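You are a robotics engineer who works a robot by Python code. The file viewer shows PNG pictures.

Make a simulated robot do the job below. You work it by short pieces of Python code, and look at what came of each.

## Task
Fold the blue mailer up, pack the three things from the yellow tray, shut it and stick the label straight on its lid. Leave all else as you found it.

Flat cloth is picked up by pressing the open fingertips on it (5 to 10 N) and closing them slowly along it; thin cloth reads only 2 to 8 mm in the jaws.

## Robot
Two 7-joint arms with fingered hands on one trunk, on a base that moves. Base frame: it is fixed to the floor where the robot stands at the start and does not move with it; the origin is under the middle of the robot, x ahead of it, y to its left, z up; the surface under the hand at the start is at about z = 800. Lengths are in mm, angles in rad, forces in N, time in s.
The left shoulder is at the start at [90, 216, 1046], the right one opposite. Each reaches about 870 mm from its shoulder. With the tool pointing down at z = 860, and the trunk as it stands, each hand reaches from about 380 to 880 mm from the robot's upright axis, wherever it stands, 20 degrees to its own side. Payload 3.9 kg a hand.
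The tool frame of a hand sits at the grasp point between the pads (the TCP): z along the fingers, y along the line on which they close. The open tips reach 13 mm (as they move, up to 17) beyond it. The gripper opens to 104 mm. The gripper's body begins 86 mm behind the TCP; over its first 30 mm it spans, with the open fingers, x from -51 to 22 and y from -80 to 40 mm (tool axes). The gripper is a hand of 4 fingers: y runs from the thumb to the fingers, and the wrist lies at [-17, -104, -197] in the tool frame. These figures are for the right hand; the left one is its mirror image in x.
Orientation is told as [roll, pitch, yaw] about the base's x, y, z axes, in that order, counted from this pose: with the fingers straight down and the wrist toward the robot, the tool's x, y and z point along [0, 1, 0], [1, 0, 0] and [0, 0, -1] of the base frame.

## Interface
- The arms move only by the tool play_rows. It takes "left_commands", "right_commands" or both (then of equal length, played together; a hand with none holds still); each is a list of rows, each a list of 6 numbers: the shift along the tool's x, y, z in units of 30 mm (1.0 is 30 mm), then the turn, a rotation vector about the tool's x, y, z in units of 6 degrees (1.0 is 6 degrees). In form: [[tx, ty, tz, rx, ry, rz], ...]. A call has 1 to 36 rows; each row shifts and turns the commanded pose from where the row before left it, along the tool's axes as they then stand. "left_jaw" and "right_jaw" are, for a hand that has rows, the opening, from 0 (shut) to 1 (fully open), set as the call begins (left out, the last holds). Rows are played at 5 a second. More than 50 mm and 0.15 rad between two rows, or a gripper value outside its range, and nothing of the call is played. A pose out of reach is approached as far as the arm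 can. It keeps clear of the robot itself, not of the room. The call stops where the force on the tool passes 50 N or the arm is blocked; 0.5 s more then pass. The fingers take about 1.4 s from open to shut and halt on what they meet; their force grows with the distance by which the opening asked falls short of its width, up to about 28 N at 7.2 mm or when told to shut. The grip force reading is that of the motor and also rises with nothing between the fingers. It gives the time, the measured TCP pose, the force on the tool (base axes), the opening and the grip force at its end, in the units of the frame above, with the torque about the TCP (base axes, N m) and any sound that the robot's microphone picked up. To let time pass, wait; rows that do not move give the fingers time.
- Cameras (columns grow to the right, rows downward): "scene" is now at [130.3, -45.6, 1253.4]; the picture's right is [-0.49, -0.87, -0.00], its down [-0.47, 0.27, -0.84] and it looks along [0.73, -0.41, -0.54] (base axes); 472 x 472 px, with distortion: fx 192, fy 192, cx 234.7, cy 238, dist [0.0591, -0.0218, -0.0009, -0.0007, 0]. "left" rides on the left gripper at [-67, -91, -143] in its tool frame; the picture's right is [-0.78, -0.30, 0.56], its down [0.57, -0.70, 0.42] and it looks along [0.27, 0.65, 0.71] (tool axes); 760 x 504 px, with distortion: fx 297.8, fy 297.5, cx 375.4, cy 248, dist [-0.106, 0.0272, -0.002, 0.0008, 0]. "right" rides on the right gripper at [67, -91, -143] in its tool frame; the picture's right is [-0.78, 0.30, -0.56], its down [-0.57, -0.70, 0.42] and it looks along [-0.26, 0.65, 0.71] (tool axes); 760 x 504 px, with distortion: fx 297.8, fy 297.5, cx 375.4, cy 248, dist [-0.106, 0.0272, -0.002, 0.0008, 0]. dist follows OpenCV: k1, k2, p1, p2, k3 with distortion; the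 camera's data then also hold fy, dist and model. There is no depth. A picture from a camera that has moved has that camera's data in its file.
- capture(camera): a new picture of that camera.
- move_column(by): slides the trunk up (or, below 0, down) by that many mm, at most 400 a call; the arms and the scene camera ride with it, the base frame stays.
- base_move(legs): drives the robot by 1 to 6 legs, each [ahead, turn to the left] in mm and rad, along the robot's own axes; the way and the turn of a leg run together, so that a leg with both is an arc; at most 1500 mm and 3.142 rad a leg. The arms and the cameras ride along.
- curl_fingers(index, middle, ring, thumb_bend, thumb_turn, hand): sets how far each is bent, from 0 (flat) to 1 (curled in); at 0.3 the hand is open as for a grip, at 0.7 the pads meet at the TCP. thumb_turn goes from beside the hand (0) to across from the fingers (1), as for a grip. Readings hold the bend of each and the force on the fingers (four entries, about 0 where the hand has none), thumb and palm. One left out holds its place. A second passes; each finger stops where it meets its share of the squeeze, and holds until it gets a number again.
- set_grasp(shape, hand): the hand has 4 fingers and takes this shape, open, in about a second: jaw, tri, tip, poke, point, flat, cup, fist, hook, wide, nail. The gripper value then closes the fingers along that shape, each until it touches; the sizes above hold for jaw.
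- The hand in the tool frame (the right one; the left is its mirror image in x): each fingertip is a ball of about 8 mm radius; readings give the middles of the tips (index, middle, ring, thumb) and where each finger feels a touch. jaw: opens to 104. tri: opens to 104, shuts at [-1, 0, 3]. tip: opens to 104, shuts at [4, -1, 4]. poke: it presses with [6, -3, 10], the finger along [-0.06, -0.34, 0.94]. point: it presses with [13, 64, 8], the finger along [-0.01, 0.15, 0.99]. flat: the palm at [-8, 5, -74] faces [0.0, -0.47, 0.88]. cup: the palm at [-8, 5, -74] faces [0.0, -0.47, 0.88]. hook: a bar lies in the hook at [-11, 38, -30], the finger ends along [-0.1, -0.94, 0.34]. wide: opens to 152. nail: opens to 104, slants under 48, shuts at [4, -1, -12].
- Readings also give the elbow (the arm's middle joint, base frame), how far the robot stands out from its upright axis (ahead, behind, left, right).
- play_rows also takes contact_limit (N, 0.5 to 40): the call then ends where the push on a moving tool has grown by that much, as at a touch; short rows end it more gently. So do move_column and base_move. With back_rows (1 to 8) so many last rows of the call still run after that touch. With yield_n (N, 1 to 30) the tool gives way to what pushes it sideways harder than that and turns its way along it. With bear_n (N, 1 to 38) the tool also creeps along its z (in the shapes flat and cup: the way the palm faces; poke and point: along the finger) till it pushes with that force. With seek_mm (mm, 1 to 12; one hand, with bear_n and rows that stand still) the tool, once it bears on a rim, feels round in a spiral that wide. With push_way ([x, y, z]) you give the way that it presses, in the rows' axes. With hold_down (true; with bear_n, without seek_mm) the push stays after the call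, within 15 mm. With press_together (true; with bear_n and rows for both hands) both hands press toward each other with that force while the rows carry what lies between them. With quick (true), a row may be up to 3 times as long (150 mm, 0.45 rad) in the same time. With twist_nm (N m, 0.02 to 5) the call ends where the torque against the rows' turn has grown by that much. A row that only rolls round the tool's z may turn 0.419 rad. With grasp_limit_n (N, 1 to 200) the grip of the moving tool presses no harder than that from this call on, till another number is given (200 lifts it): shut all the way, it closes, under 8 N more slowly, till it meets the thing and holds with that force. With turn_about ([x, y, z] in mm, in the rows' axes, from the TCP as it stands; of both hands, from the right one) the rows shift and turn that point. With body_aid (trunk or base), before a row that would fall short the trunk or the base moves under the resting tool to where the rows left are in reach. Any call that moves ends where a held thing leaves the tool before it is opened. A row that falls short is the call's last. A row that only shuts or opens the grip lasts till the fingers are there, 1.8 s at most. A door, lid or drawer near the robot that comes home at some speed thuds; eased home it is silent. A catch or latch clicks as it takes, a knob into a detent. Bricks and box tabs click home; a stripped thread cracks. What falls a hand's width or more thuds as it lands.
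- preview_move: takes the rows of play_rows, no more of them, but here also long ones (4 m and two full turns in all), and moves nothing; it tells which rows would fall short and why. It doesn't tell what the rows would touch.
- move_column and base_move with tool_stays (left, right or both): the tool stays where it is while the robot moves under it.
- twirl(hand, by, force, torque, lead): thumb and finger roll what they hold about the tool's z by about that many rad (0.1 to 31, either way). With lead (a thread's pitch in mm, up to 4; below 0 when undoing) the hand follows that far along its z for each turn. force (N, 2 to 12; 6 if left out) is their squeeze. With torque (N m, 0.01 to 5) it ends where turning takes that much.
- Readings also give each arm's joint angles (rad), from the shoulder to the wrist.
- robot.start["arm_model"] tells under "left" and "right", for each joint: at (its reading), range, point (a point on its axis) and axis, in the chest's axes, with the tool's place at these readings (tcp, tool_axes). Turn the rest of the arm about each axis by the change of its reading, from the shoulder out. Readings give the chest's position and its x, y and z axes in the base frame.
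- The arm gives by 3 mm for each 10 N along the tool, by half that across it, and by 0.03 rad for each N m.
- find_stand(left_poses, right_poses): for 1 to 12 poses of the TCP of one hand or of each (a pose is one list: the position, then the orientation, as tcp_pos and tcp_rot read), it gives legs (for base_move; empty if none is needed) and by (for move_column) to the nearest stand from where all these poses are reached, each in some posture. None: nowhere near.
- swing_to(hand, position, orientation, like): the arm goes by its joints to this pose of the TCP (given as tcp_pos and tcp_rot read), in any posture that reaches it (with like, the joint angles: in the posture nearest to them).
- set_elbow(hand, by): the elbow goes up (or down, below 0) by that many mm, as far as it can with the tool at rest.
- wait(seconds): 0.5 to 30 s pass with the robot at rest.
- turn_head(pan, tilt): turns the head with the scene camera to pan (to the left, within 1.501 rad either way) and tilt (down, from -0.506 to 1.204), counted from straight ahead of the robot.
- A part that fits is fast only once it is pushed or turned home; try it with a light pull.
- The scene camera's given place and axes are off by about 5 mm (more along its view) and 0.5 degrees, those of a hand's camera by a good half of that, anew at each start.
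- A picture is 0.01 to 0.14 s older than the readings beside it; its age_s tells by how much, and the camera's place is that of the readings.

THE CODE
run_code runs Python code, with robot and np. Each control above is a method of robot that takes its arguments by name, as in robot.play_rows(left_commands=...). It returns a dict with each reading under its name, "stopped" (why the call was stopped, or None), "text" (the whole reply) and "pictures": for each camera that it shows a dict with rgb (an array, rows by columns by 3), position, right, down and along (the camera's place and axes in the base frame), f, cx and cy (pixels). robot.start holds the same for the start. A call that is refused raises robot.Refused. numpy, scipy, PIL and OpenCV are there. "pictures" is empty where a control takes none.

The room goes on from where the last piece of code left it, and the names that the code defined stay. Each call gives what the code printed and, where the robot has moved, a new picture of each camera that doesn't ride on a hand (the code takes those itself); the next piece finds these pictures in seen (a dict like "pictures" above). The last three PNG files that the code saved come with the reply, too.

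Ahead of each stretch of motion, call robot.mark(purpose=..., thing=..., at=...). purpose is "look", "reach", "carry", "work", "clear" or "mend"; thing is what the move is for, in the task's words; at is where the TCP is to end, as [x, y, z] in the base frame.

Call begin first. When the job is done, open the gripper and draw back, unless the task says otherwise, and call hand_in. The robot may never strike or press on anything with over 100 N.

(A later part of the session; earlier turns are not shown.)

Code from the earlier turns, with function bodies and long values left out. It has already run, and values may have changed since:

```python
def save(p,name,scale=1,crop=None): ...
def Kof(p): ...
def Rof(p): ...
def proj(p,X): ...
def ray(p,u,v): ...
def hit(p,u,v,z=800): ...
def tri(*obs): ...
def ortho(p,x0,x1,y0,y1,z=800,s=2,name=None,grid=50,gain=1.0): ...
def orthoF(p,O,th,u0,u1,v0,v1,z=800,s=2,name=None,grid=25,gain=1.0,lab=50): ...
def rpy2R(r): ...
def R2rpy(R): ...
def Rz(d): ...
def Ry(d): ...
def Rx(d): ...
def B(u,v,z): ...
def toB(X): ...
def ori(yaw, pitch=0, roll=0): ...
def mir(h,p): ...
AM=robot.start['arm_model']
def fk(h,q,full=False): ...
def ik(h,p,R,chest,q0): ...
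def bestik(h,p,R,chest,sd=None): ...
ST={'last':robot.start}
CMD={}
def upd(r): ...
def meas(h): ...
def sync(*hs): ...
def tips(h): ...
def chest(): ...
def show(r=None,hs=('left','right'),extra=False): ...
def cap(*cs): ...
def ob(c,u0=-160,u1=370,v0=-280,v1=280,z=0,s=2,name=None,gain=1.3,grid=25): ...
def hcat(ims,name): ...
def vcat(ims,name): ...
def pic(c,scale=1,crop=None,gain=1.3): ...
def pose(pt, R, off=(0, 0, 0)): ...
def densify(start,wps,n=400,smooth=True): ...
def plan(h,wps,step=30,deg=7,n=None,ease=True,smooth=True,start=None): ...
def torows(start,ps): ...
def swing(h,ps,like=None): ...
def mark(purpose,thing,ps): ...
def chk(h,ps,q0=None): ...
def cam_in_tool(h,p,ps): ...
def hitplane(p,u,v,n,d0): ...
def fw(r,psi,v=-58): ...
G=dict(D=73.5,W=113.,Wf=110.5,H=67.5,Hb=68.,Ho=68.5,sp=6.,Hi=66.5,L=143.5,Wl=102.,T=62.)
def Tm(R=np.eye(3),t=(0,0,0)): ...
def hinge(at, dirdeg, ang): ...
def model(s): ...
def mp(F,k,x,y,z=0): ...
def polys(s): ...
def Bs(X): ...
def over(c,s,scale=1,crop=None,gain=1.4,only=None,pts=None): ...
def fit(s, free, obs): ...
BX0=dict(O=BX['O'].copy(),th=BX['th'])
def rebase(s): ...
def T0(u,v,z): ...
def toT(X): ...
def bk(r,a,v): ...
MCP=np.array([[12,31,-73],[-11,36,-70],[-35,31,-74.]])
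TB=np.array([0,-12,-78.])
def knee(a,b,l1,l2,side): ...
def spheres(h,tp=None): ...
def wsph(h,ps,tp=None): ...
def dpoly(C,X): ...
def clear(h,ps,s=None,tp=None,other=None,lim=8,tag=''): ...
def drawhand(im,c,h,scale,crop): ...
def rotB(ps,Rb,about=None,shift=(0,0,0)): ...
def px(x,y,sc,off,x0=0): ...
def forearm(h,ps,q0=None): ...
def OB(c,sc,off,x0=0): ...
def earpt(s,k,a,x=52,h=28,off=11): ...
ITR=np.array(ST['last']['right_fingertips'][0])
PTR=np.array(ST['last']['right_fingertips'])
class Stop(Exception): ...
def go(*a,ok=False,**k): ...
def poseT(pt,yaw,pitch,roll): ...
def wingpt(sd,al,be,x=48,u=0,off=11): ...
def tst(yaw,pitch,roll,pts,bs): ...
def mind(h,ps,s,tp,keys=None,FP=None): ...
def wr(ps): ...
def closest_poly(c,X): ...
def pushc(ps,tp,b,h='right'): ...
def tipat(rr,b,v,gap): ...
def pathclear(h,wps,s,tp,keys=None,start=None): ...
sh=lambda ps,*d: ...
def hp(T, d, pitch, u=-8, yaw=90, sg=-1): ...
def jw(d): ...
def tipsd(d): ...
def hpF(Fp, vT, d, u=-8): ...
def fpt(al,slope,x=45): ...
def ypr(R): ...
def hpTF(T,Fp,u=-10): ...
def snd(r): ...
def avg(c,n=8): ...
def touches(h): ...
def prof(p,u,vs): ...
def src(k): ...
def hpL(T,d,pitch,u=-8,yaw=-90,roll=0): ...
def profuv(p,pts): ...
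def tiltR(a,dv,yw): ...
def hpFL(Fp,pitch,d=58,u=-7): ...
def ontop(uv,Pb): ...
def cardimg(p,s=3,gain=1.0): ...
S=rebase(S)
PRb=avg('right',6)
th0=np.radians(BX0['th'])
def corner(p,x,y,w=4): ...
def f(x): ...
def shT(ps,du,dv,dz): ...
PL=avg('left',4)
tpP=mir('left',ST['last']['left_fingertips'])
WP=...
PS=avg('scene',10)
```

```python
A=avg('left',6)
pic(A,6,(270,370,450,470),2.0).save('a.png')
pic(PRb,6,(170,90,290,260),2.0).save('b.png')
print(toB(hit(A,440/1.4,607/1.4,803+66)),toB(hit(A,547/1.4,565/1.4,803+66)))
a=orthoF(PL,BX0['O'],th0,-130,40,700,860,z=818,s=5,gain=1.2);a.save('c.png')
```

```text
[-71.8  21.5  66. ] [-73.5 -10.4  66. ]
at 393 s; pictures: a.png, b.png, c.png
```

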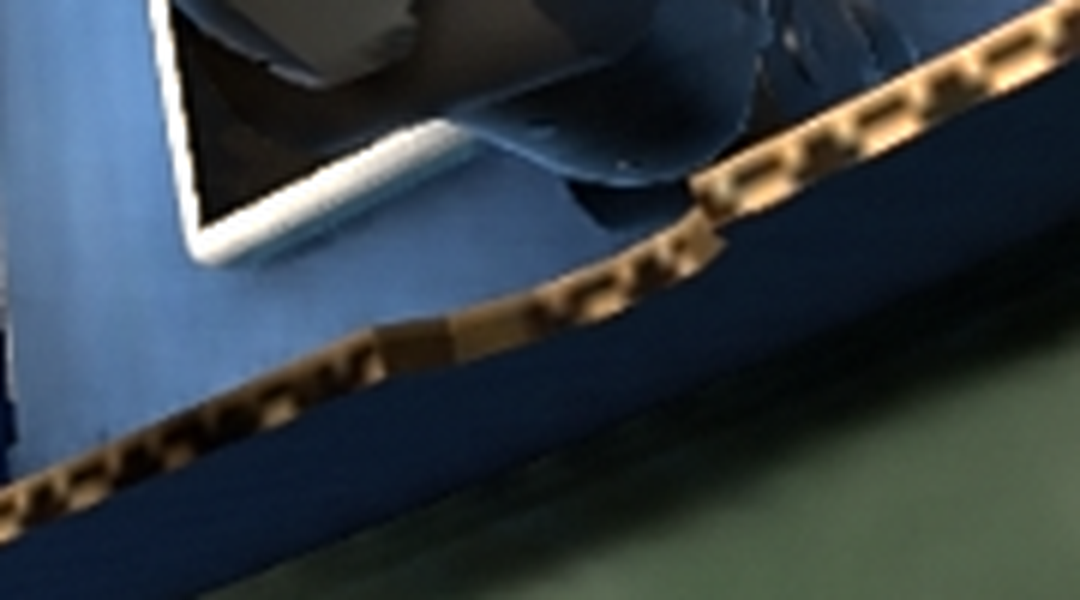

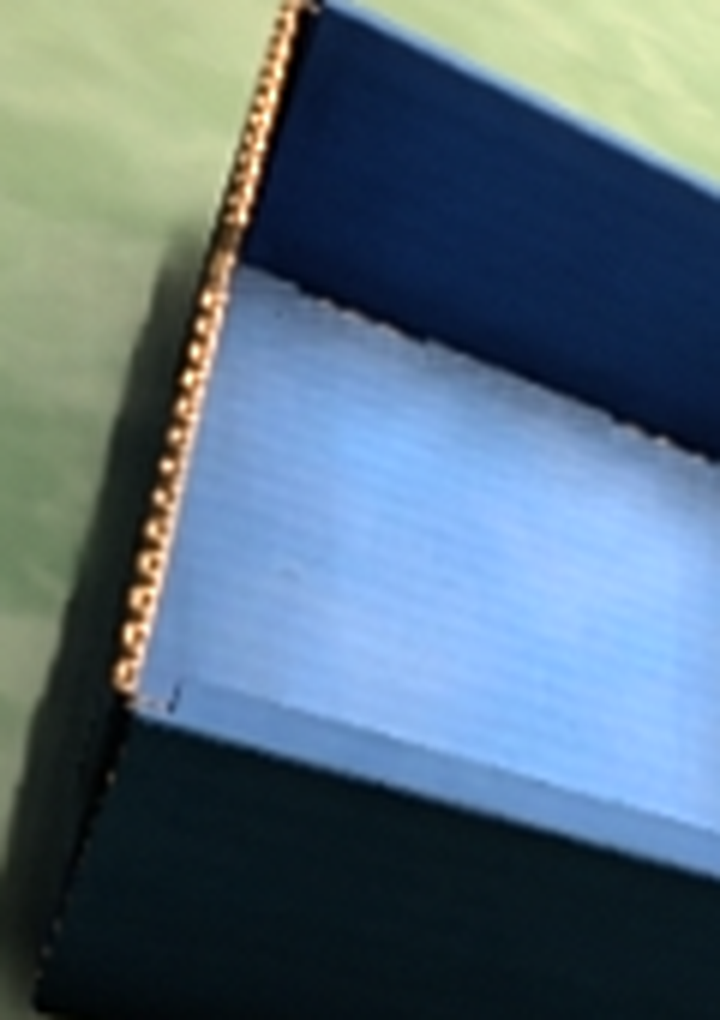

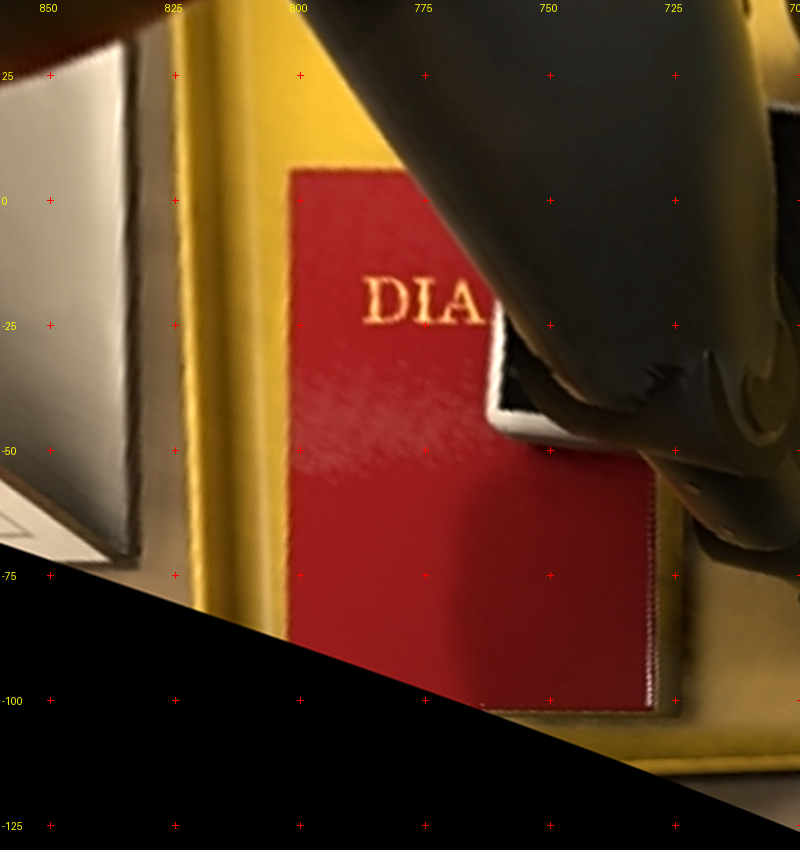

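```python
dz_h=poseT((-48,760,70),90,0,-5)
WD=[pose((-10,0,95),ori(0,0,-5)),pose((-30,130,150),ori(8,0,-5)),pose((-45,520,165),ori(50,0,-5)),poseT((-48,735,115),86,0,-5),dz_h]
pathclear('left',WD,S,tipsd(96))
go(left=WD,step=40,deg=7.5,preview=True)
C,rr_,nn=wsph('left',poseT((-48,763.5,14),90,0,-5),tipsd(96));Tt=toT(Bs(C));i=np.argmax(Tt[:,1]+rr_);print(Tt[i],rr_[i],nn[i])
```

```text
{'base': (6, 'middle2', 0), 'f': (9, 'thumb', 3), 'b': (10, 'middle1', 0), 'lid': (13, 'middle1', 2), 'table': (8, '', 0)}
28 rows: every row is in reach
left fingertips at the last pose, as now bent (base frame): [[712.0, 486.0, 870.0], [691.0, 492.0, 868.0], [669.0, 499.0, 869.0], [674.0, 397.0, 870.0]]
[-62.  827.6  47.7] 11.0 middle1
at 393 s; pictures: scene
```

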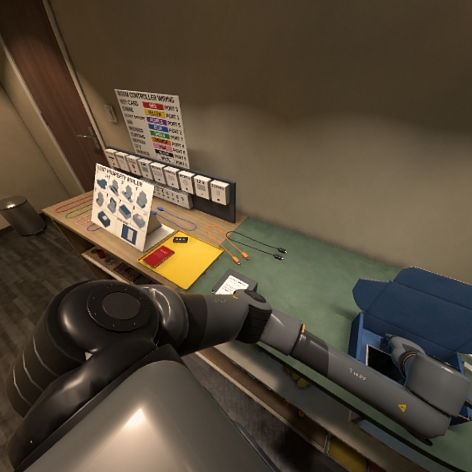

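```python
mark('reach','diary in the yellow tray',poseT((-48,763.5,14),90,0,-5))
r=go(left=WD,step=40,deg=7.5,left_jaw=0.77)
PL=avg('left',4)
pic(PL,1.4).save('b.png')
orthoF(PL,BX0['O'],th0,-130,140,660,880,z=818,s=3.5,gain=1.2).save('a.png')
print(ST['last']['left_fingertips'])
```

```text
t 399.6 stopped: None
   left joints allow a turn about the tool's z of : [3.142, -2.094]
left tcpB [-36.1 870.2  69.7] err [-0.9  1.5 -0.3] 0.3deg F [ 0.1  0.2 -0.2] w 78.8 ff [0.0, 0.0, 0.0, 0.1, 0.0, 0.1] q [-0.04  0.43  0.65  1.67 -0.15 -1.52  1.08]
   tips [[-21.3, 915.5, 66.9], [-43.0, 918.9, 64.6], [-67.3, 919.1, 65.6], [-39.2, 821.0, 67.8]] elbow [-351.  590.  155.]
[[-11.3, 46.3, 3.6], [10.7, 48.2, 4.0], [34.8, 46.6, 0.9], [-0.2, -49.3, 2.1]]
at 400 s; pictures: scene, b.png, a.png
```

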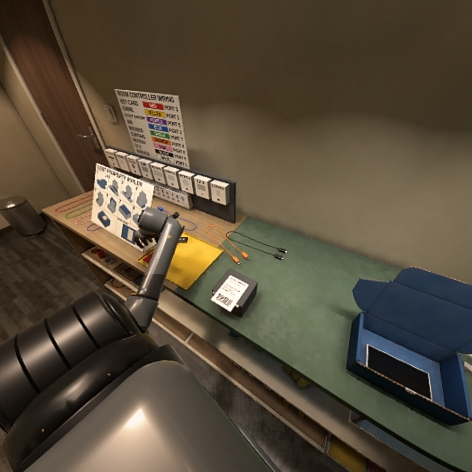

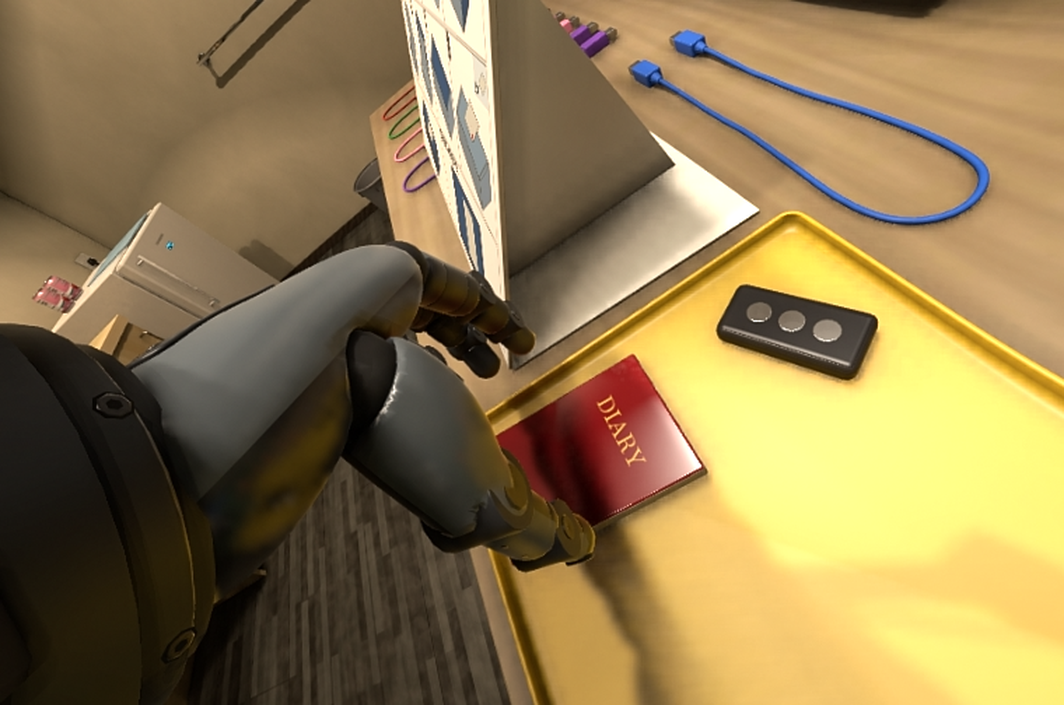

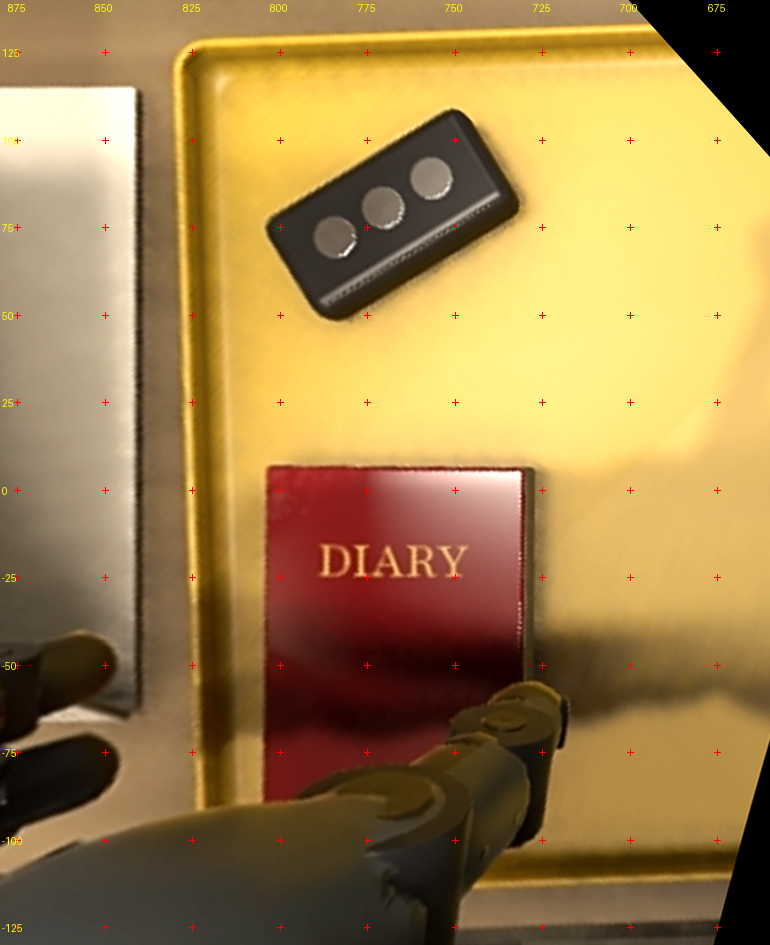

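```python
sync('left')
r=go(left=[poseT((-46,767,24),90,0,-5)],step=20,quiet=True)
r=go(left=[poseT((-46,767,14),90,0,-5)],step=5,ease=False,contact_limit=3)
sync('left','right')
print(toT(meas('left')[0]))
assert toT(meas('left')[0])[2]<16.5
r=go(left=[CMD['left']],raw=True,hold=7,left_jaw=0.0,grasp_limit_n=11)
print(ST['last']['left_fingertips'])
mark('carry','diary',pose((-6,0,22),ori(0,0,-5)))
r=go(left=[shT(CMD['left'],0,-4,36)],step=12,ease=False,hold=1)
print(ST['last']['left_fingertips'])
cap('left');pic('left',1.6).save('b.png')
```

```text
t 402.5 stopped: stopped in row 2 (left hand): the force on the tool changed by as much as was asked; the commanded pose now lies on the row's line, as far along as the tool got
   left_touch : [None, [12.5, 56.4, 5.1], None, None]
   left joints allow a turn about the tool's z of : [2.618, -1.745]
   stopped in row 2 (left hand) : the force on the tool changed by as much as was asked; the commanded pose now lies on the row's line, as far along as the tool got
left tcpB [-31.5 874.9  15.5] err [0. 0. 0.] 0.0deg F [ 0.9 -1.2  2. ] w 78.4 ff [0.1, 2.6, 0.0, 0.0, 0.1, 0.1] q [-0.05  0.39  0.62  1.55 -0.2  -1.36  1.15]
   tips [[-17.0, 920.4, 13.3], [-38.0, 922.8, 10.2], [-63.1, 923.6, 11.7], [-34.2, 825.7, 13.0]] elbow [-356.  581.  148.]
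[-44.8 766.4  15.5]
t 404.4 stopped: None
   left_mean force : [0.01, 0.04, 2.04]
   left_touch : [[-10.7, 37.0, 4.2], [12.5, 40.1, 6.7], [32.9, 37.6, 0.5], [0.7, -37.9, 3.0]]
   right_mean force : [0.05, 0.26, -0.14]
   left joints allow a turn about the tool's z of : [2.618, -1.745]
left tcpB [-32.  876.4  15. ] err [-0.4  1.5 -0.5] 0.2deg F [0.7 0.8 1.3] w 68.1 ff [6.5, 5.0, 1.7, 0.0, 11.2, 0.0] q [-0.05  0.39  0.62  1.55 -0.2  -1.36  1.15]
   tips [[-17.8, 918.7, 12.5], [-39.2, 919.8, 9.8], [-61.8, 922.3, 12.9], [-34.3, 832.4, 11.8]] elbow [-356.  581.  148.]
[[-11.3, 43.0, 3.9], [10.3, 42.8, 4.6], [32.7, 43.9, -0.5], [-0.1, -44.1, 2.9]]
t 405.7 stopped: None
   left_touch : [[-10.9, 37.1, 3.6], [10.0, 36.7, 3.8], [32.9, 36.7, 0.2], [-0.4, -38.7, 3.3]]
   left joints allow a turn about the tool's z of : [2.967, -1.92]
left tcpB [-31.6 871.1  49.9] err [ 0.2  0.2 -1.6] 0.2deg F [0.4 0.7 0.1] w 68.1 ff [6.4, 3.4, 1.5, 0.1, 11.3, 0.1] q [-0.03  0.41  0.64  1.63 -0.18 -1.46  1.1 ]
   tips [[-17.1, 911.9, 47.0], [-38.8, 914.4, 44.6], [-62.2, 916.1, 47.7], [-33.9, 827.1, 46.8]] elbow [-352.  583.  151.]
[[-11.6, 41.6, 4.2], [10.3, 42.8, 4.6], [33.4, 43.1, -0.6], [-0.1, -44.1, 2.9]]
at 406 s; pictures: scene, b.png
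```

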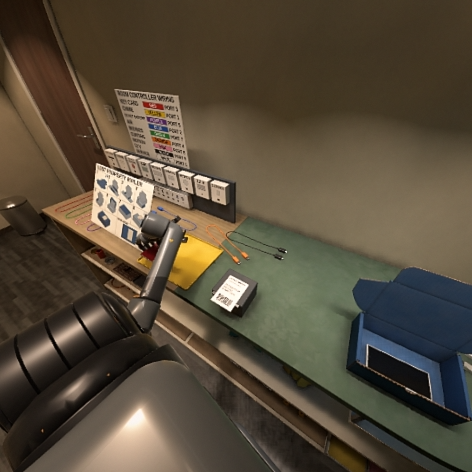

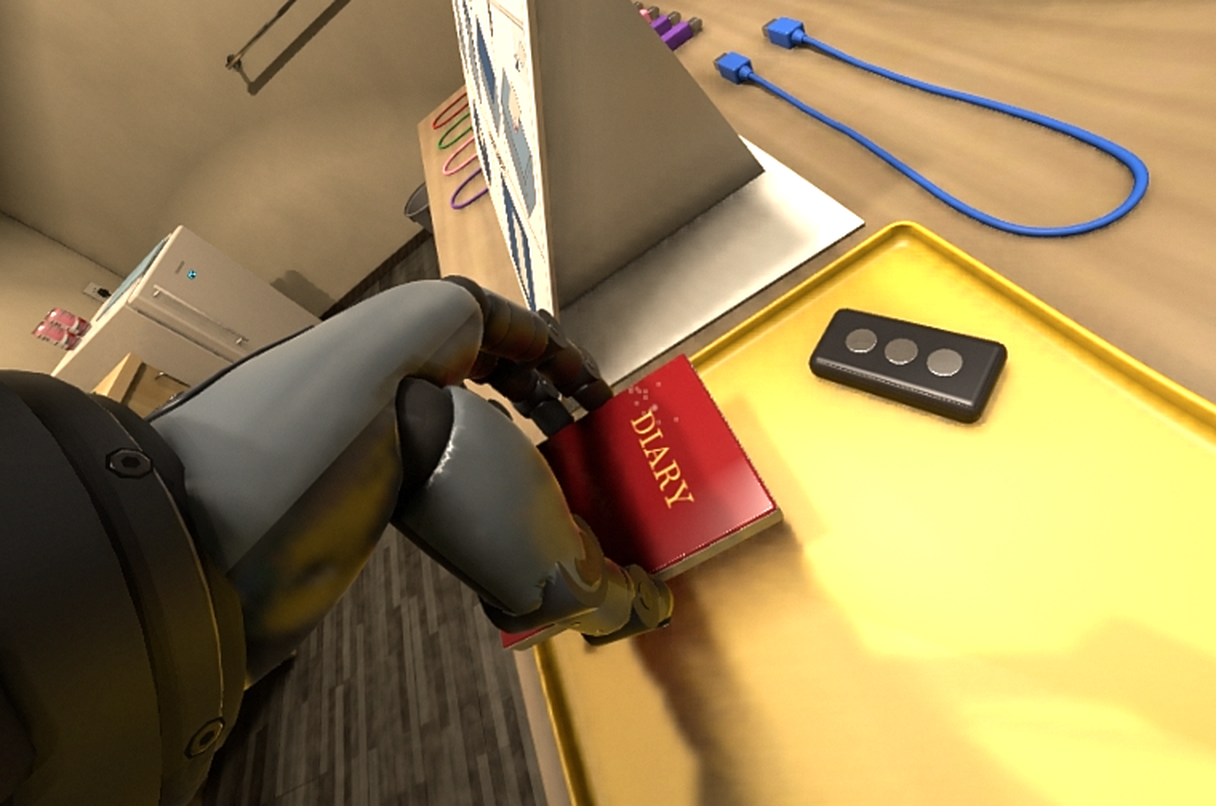

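```python
sync('left')
tpD=mir('left',ST['last']['left_fingertips'])
WD2=[poseT((-48,725,115),84,0,-5),pose((-45,520,160),ori(48,0,-5)),pose((-30,130,150),ori(5,0,-5)),pose((-14,8,115),ori(0,0,-5)),pose((-8,-2,70),ori(0,0,-5)),pose((-7,-2,28),ori(0,0,-5))]
pathclear('left',WD2,S,tpD)
r=go(left=WD2,step=36,deg=7.5)
assert r['left_grip_width']>60
r=go(left=[pose((-7,-2,19),ori(0,0,-5))],step=5,ease=False,contact_limit=2.5)
sync('left','right')
cap('left');pic('left',1.4).save('b.png')
```

```text
{'base': (15, 'middle2', 85), 'f': (14, 'thenar', 85), 'b': (13, 'middle1', 85), 'lid': (14, 'middle1', 84), 'table': (17, '', 85)}
t 412.1 stopped: None
   left_touch : [[-11.2, 36.4, 4.1], [10.6, 37.9, 4.5], [32.9, 37.5, -0.5], [-0.7, -38.8, 2.6]]
   left joints allow a turn about the tool's z of : [2.618, -0.349]
left tcpB [-8.2 -1.3 28.1] err [-1.2  0.7  0.1] 0.2deg F [-0.1 -0.4 -0.8] w 67.9 ff [6.2, 3.5, 1.6, 0.0, 11.3, 0.1] q [ 0.74 -0.01 -1.15  1.34  0.02 -1.48  1.55]
   tips [[33.3, -13.3, 24.8], [34.6, 8.4, 22.5], [34.9, 31.9, 25.7], [-52.3, -1.6, 25.3]] elbow [-203.  368.  201.]
t 413.3 stopped: stopped in row 2 (left hand): the force on the tool changed by as much as was asked; the commanded pose now lies on the row's line, as far along as the tool got
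   left_touch : [[-10.8, 37.2, 3.6], [11.0, 37.7, 3.5], [33.1, 37.0, 1.6], [-0.9, -37.8, 3.2]]
   left joints allow a turn about the tool's z of : [2.443, -0.349]
   stopped in row 2 (left hand) : the force on the tool changed by as much as was asked; the commanded pose now lies on the row's line, as far along as the tool got
left tcpB [-8.4 -3.4 23.1] err [0. 0. 0.] 0.0deg F [-0.3  0.  -0.7] w 68.7 ff [6.6, 3.5, 1.0, 0.1, 11.0, 0.0] q [ 0.73 -0.01 -1.15  1.33  0.01 -1.47  1.56]
   tips [[33.2, -15.4, 19.9], [34.4, 6.3, 17.6], [34.5, 29.1, 19.2], [-52.1, -4.5, 20.7]] elbow [-206.  369.  203.]
at 413 s; pictures: scene, b.png
```

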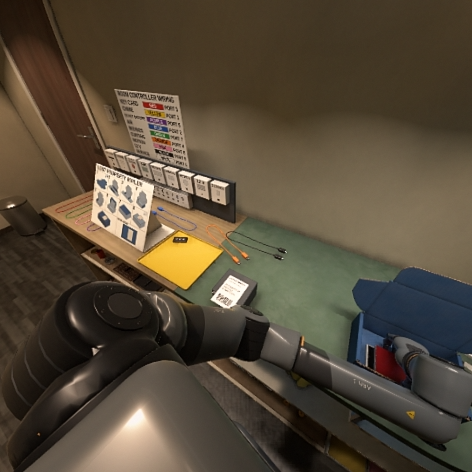

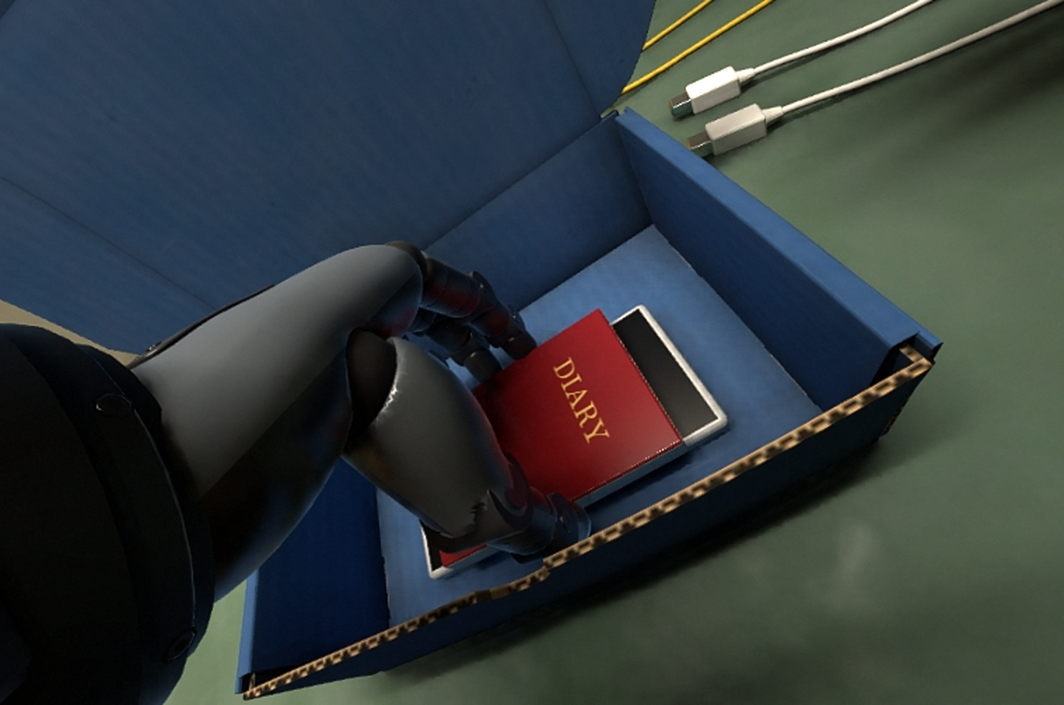

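```python
mark('clear','diary',pose((-12,0,95),ori(0,0,-5)))
r=go(left=[CMD['left']],left_jaw=0.77,quiet=True)
yw=31.5;e_=np.array([np.sin(np.radians(yw)),-np.cos(np.radians(yw))])
fc=np.array([80.5,770.5])+4*e_
WF_=[pose((-10,0,90),ori(0,0,-5)),pose((-28,130,140),ori(4,0,-5))]
WF2=[pose((10,520,140),ori(18,0,-5)),poseT((fc[0]-8,fc[1]-25,95),yw,0,-5),poseT((fc[0],fc[1],42),yw,0,-5)]
C,rr_,nn=wsph('left',poseT((fc[0],fc[1],15),yw,0,-5),tipsd(66));Tt=toT(Bs(C));i=np.argmax(Tt[:,1]+rr_);print(Tt[i],rr_[i],nn[i])
pathclear('left',WF_+WF2,S,tipsd(96))
go(left=WF_+WF2,step=40,preview=True)
```

```text
[110.2 827.   47.8] 11.0 ring1
{'base': (14, 'middle2', 0), 'f': (9, 'thumb', 0), 'b': (12, 'middle1', 0), 'lid': (13, 'middle1', 1), 'table': (17, '', 0)}
28 rows: every row is in reach
left fingertips at the last pose, as now bent (base frame): [[863.0, 416.0, 842.0], [859.0, 438.0, 841.0], [853.0, 460.0, 842.0], [767.0, 402.0, 843.0]]
at 414 s; pictures: scene
```

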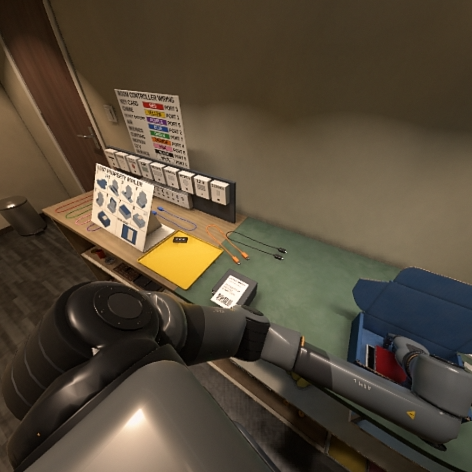

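```python
r=go(left=[pose((-10,0,85),ori(0,0,-5))],step=25,ease=False,quiet=True)
mark('reach','key fob in the yellow tray',poseT((fc[0],fc[1],15),yw,0,-5))
r=go(left=WF_[1:]+WF2,step=40,left_jaw=0.46)
PL=avg('left',4)
pic(PL,1.4).save('b.png')
orthoF(PL,BX0['O'],th0,0,160,690,860,z=816,s=5,gain=1.2).save('a.png')
tp=np.array(ST['last']['left_fingertips'],float);m=meas('left');print(tp,toT(m[0]+tp@m[1].T).round(1).tolist())
```

```text
t 421.1 stopped: None
   left joints allow a turn about the tool's z of : [0.873, -1.571]
left tcpB [ 95.3 867.7  40.9] err [-0.3  0.6 -1.1] 0.2deg F [ 0.4 -0.1 -0.4] w 48.2 ff [0.0, 0.1, 0.1, 0.0, 0.1, 0.0] q [-0.06  0.99  0.24  1.28  0.84 -0.9   0.36]
   tips [[126.9, 873.0, 38.1], [119.7, 892.5, 36.0], [108.5, 911.2, 36.8], [65.8, 852.2, 38.0]] elbow [-330.  697.  255.]
[[ -9.8  30.5   3.6]
 [ 11.   33.2   3.8]
 [ 32.6  32.    1.1]
 [  0.3 -33.3   3. ]] [[113.5, 775.0, 38.1], [104.9, 794.1, 36.0], [92.5, 812.0, 36.8], [53.8, 750.2, 38.0]]
at 421 s; pictures: scene, b.png, a.png
```

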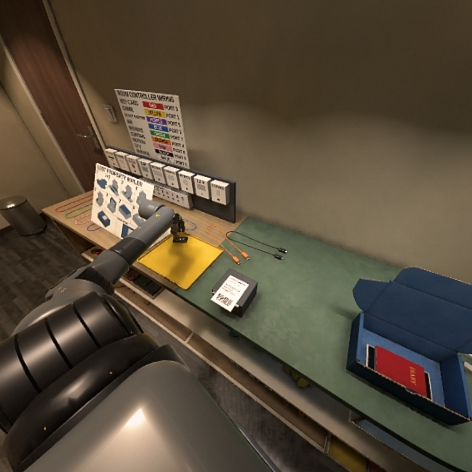

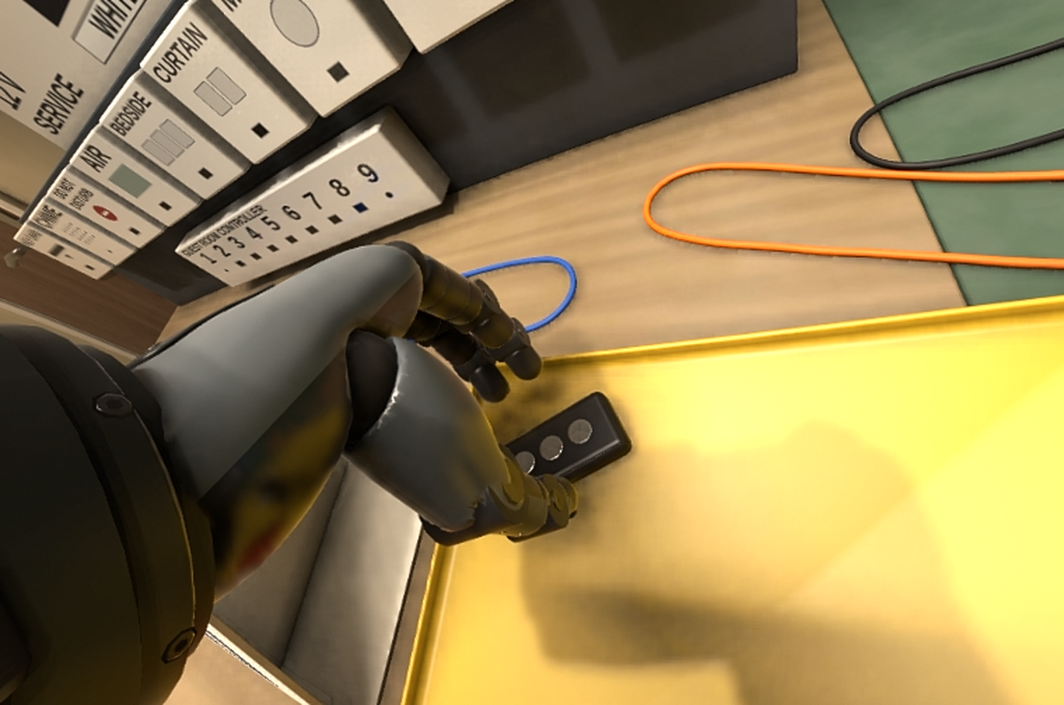

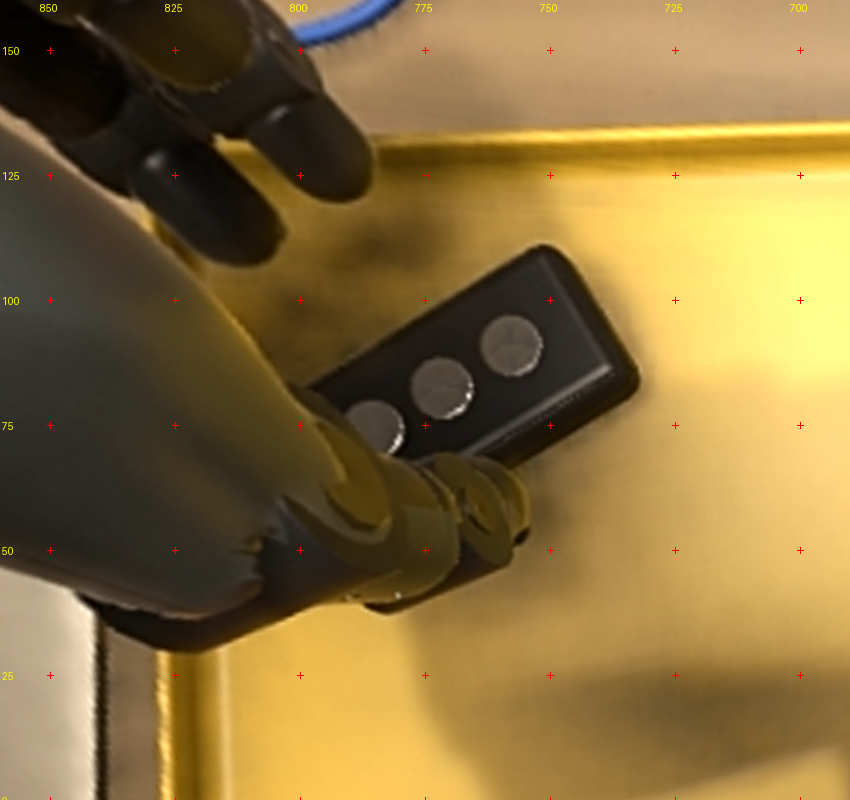

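```python
r=go(left=[poseT((fc[0],fc[1],16),yw,0,-5)],step=12,ease=False,quiet=True)
r=go(left=[CMD['left']],raw=True,hold=7,left_jaw=0.0,grasp_limit_n=10)
mark('carry','key fob',pose((-6,0,36),ori(0,0,-5)))
r=go(left=[shT(CMD['left'],-2,-4,34)],step=14,ease=False)
print(ST['last']['left_fingertips'])
cap('left');pic('left',1.6).save('b.png')
```

```text
t 424.5 stopped: None
   left_mean force : [0.14, 0.06, 0.17]
   left_touch : [[-8.7, 16.3, 3.8], [11.1, 14.6, 4.2], [31.4, 13.7, -0.4], [0.0, -19.2, 2.9]]
   right_mean force : [-0.08, 0.02, -0.08]
   left joints allow a turn about the tool's z of : [0.698, -1.571]
left tcpB [ 94.1 868.3  17.3] err [-1.5  1.2  1.3] 0.2deg F [ 0.   1.3 -0.4] w 29.2 ff [5.4, 2.6, 1.2, 0.0, 9.2, 0.1] q [-0.04  0.96  0.21  1.22  0.83 -0.85  0.34]
   tips [[117.2, 870.4, 13.3], [107.7, 888.0, 11.9], [97.3, 905.0, 14.7], [71.9, 856.4, 14.5]] elbow [-328.  694.  246.]
t 425.5 stopped: None
   left_touch : [[-8.7, 15.4, 4.3], [11.2, 15.1, 4.2], [31.8, 14.1, -0.2], [-0.2, -19.2, 2.6]]
   left joints allow a turn about the tool's z of : [0.873, -1.745]
left tcpB [ 93.2 863.4  50.5] err [-0.1  0.2  0.5] 0.2deg F [-0.7  0.  -0.7] w 29.2 ff [5.4, 2.6, 1.2, 0.0, 9.1, 0.0] q [-0.09  0.99  0.26  1.32  0.83 -0.92  0.38]
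   tips [[116.4, 865.5, 46.5], [106.8, 883.1, 45.1], [96.5, 900.1, 47.9], [71.1, 851.4, 47.7]] elbow [-339.  698.  255.]
[[-8.6, 21.4, 4.8], [11.5, 21.2, 4.4], [31.0, 20.0, -0.2], [0.0, -25.2, 2.8]]
at 425 s; pictures: scene, b.png
```

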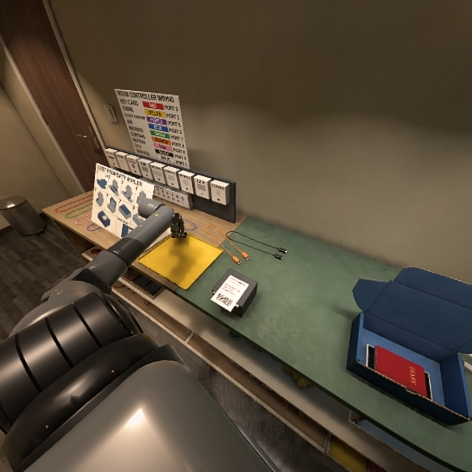

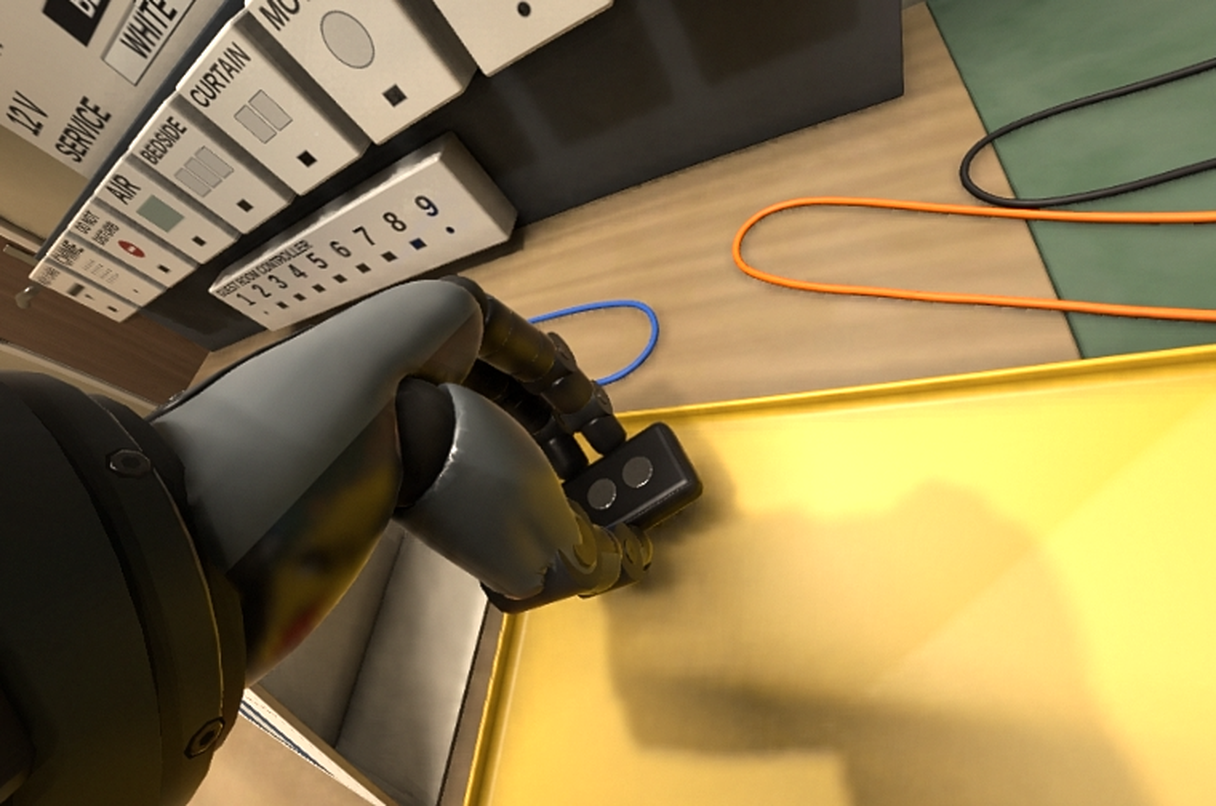

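```python
sync('left')
tpF=mir('left',ST['last']['left_fingertips'])
WF3=[poseT((65,720,110),yw-2,0,-5),pose((10,500,145),ori(16,0,-5)),pose((-26,130,140),ori(3,0,-5)),pose((-10,4,105),ori(0,0,-5)),pose((-6,-2,70),ori(0,0,-5)),pose((-6,-2,44),ori(0,0,-5))]
pathclear('left',WF3,S,tpF)
r=go(left=WF3,step=38,deg=7.5)
assert r['left_grip_width']>24
r=go(left=[pose((-6,-2,33),ori(0,0,-5))],step=5,ease=False,contact_limit=2.5)
sync('left','right')
mark('clear','key fob',pose((-12,0,110),ori(0,0,-5)))
r=go(left=[CMD['left']],left_jaw=0.46)
cap('left');pic('left',1.4).save('b.png')
```

```text
{}
t 431.6 stopped: None
   left_touch : [[-8.6, 16.3, 3.7], [10.6, 14.9, 4.7], [31.0, 13.6, 0.6], [0.2, -19.8, 3.0]]
   left joints allow a turn about the tool's z of : [1.571, -0.698]
left tcpB [-5.1 -2.3 41.2] err [ 0.9 -0.3 -2.8] 0.4deg F [ 0.6  0.1 -1.2] w 29.0 ff [5.3, 2.4, 1.3, 0.0, 9.2, 0.0] q [ 0.9   0.09 -1.28  1.41  0.23 -1.49  1.69]
   tips [[16.2, -11.3, 37.0], [16.0, 8.8, 35.6], [15.4, 28.4, 36.9], [-30.4, -2.5, 38.6]] elbow [-160.  378.  232.]
t 432.8 stopped: stopped in row 3 (left hand): the force on the tool changed by as much as was asked; the commanded pose now lies on the row's line, as far along as the tool got
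   left_touch : [[-8.9, 16.8, 3.7], [11.4, 14.5, 4.4], [31.0, 13.4, 1.4], [0.0, -19.1, 3.4]]
   left joints allow a turn about the tool's z of : [1.571, -0.698]
   stopped in row 3 (left hand) : the force on the tool changed by as much as was asked; the commanded pose now lies on the row's line, as far along as the tool got
left tcpB [-5.4 -0.9 36.8] err [0. 0. 0.] 0.0deg F [ 0.2 -1.1 -0.8] w 28.9 ff [5.6, 2.6, 1.6, 0.0, 9.7, 0.1] q [ 0.89  0.09 -1.28  1.41  0.22 -1.48  1.69]
   tips [[16.0, -9.9, 32.6], [15.8, 10.2, 31.3], [15.0, 29.1, 34.4], [-30.6, -1.1, 34.2]] elbow [-167.  379.  233.]
t 434.2 stopped: None
   left_mean force : [0.06, 0.19, 0.07]
   right_mean force : [0.08, 0.0, 0.2]
   left joints allow a turn about the tool's z of : [1.571, -0.698]
left tcpB [-5.2 -1.2 36.6] err [ 0.2 -0.3 -0.2] 0.1deg F [ 0.2 -0.5 -0.5] w 47.1 ff [0.0, 0.0, 0.0, 0.1, 0.1, 0.0] q [ 0.89  0.09 -1.28  1.4   0.22 -1.48  1.69]
   tips [[26.7, -11.7, 33.6], [27.0, 9.7, 31.8], [27.0, 30.9, 32.1], [-38.2, -2.3, 33.9]] elbow [-168.  377.  233.]
at 434 s; pictures: scene, b.png
```

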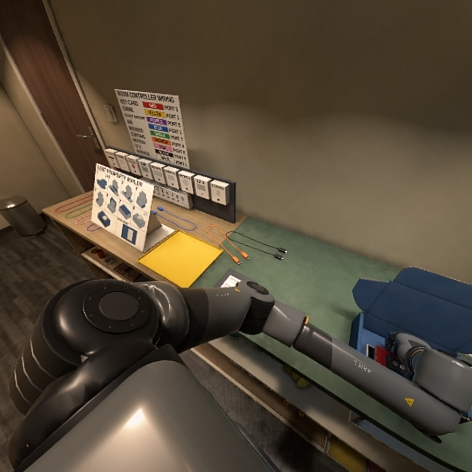

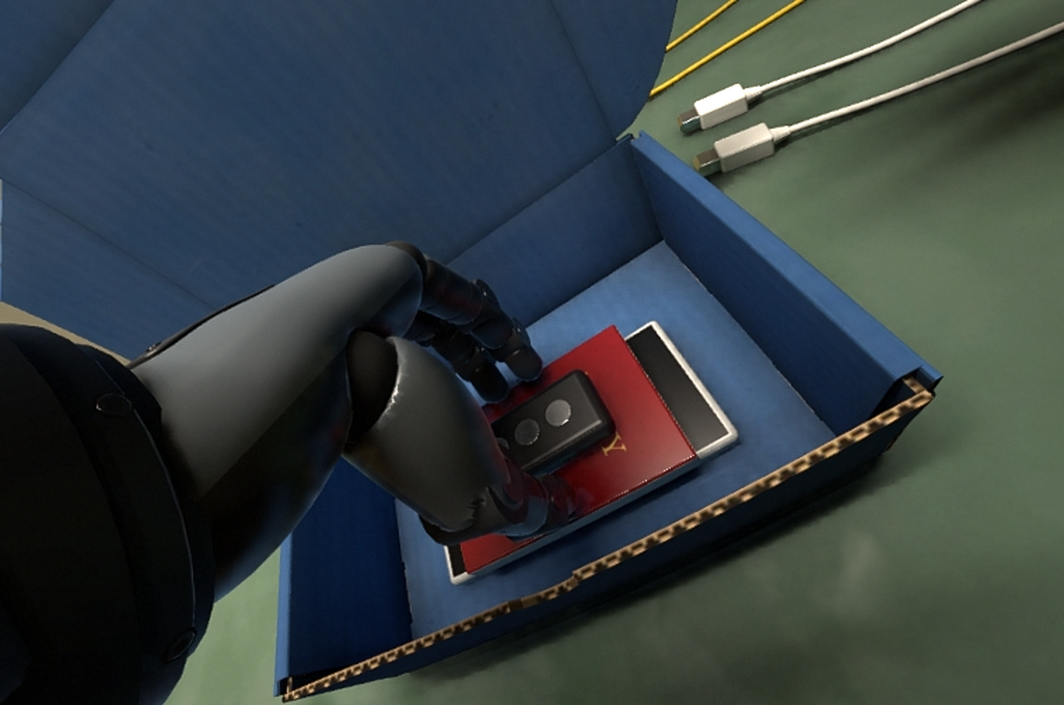

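```python
print(G);print('PTR',PTR,'ITR',ITR,'MCP',MCP,'TB',TB)
PRb=avg('right',6);PLb=avg('left',6)
over(PRb,S,2.6,(160,10,520,310),1.5,only=['f','b','lid','t','dL','dR','oR','oL']).save('a.png')
pic(PRb,2.6,(160,10,520,310),1.5).save('b.png')
print([ (k,AM['left'][k]) for k in AM['left'] if k!='joints'][:1] if isinstance(AM['left'],dict) else None)
```

```text
{'D': 73.5, 'W': 113.0, 'Wf': 110.5, 'H': 67.5, 'Hb': 68.0, 'Ho': 68.5, 'sp': 6.0, 'Hi': 66.5, 'L': 143.5, 'Wl': 102.0, 'T': 62.0}
PTR [[ 16.9  95.2 -24. ]
 [-11.4 -13.5 -36.1]
 [-29.1 -15.  -41.8]
 [  8.   24.5 -18.3]] ITR [ 16.9  95.2 -24. ] MCP [[ 12.  31. -73.]
 [-11.  36. -70.]
 [-35.  31. -74.]] TB [  0. -12. -78.]
[('at', [1.77343, 0.59271, -1.18194, 1.29643, -1.91637, 1.47969, -2.0656])]
at 434 s; pictures: a.png, b.png
```

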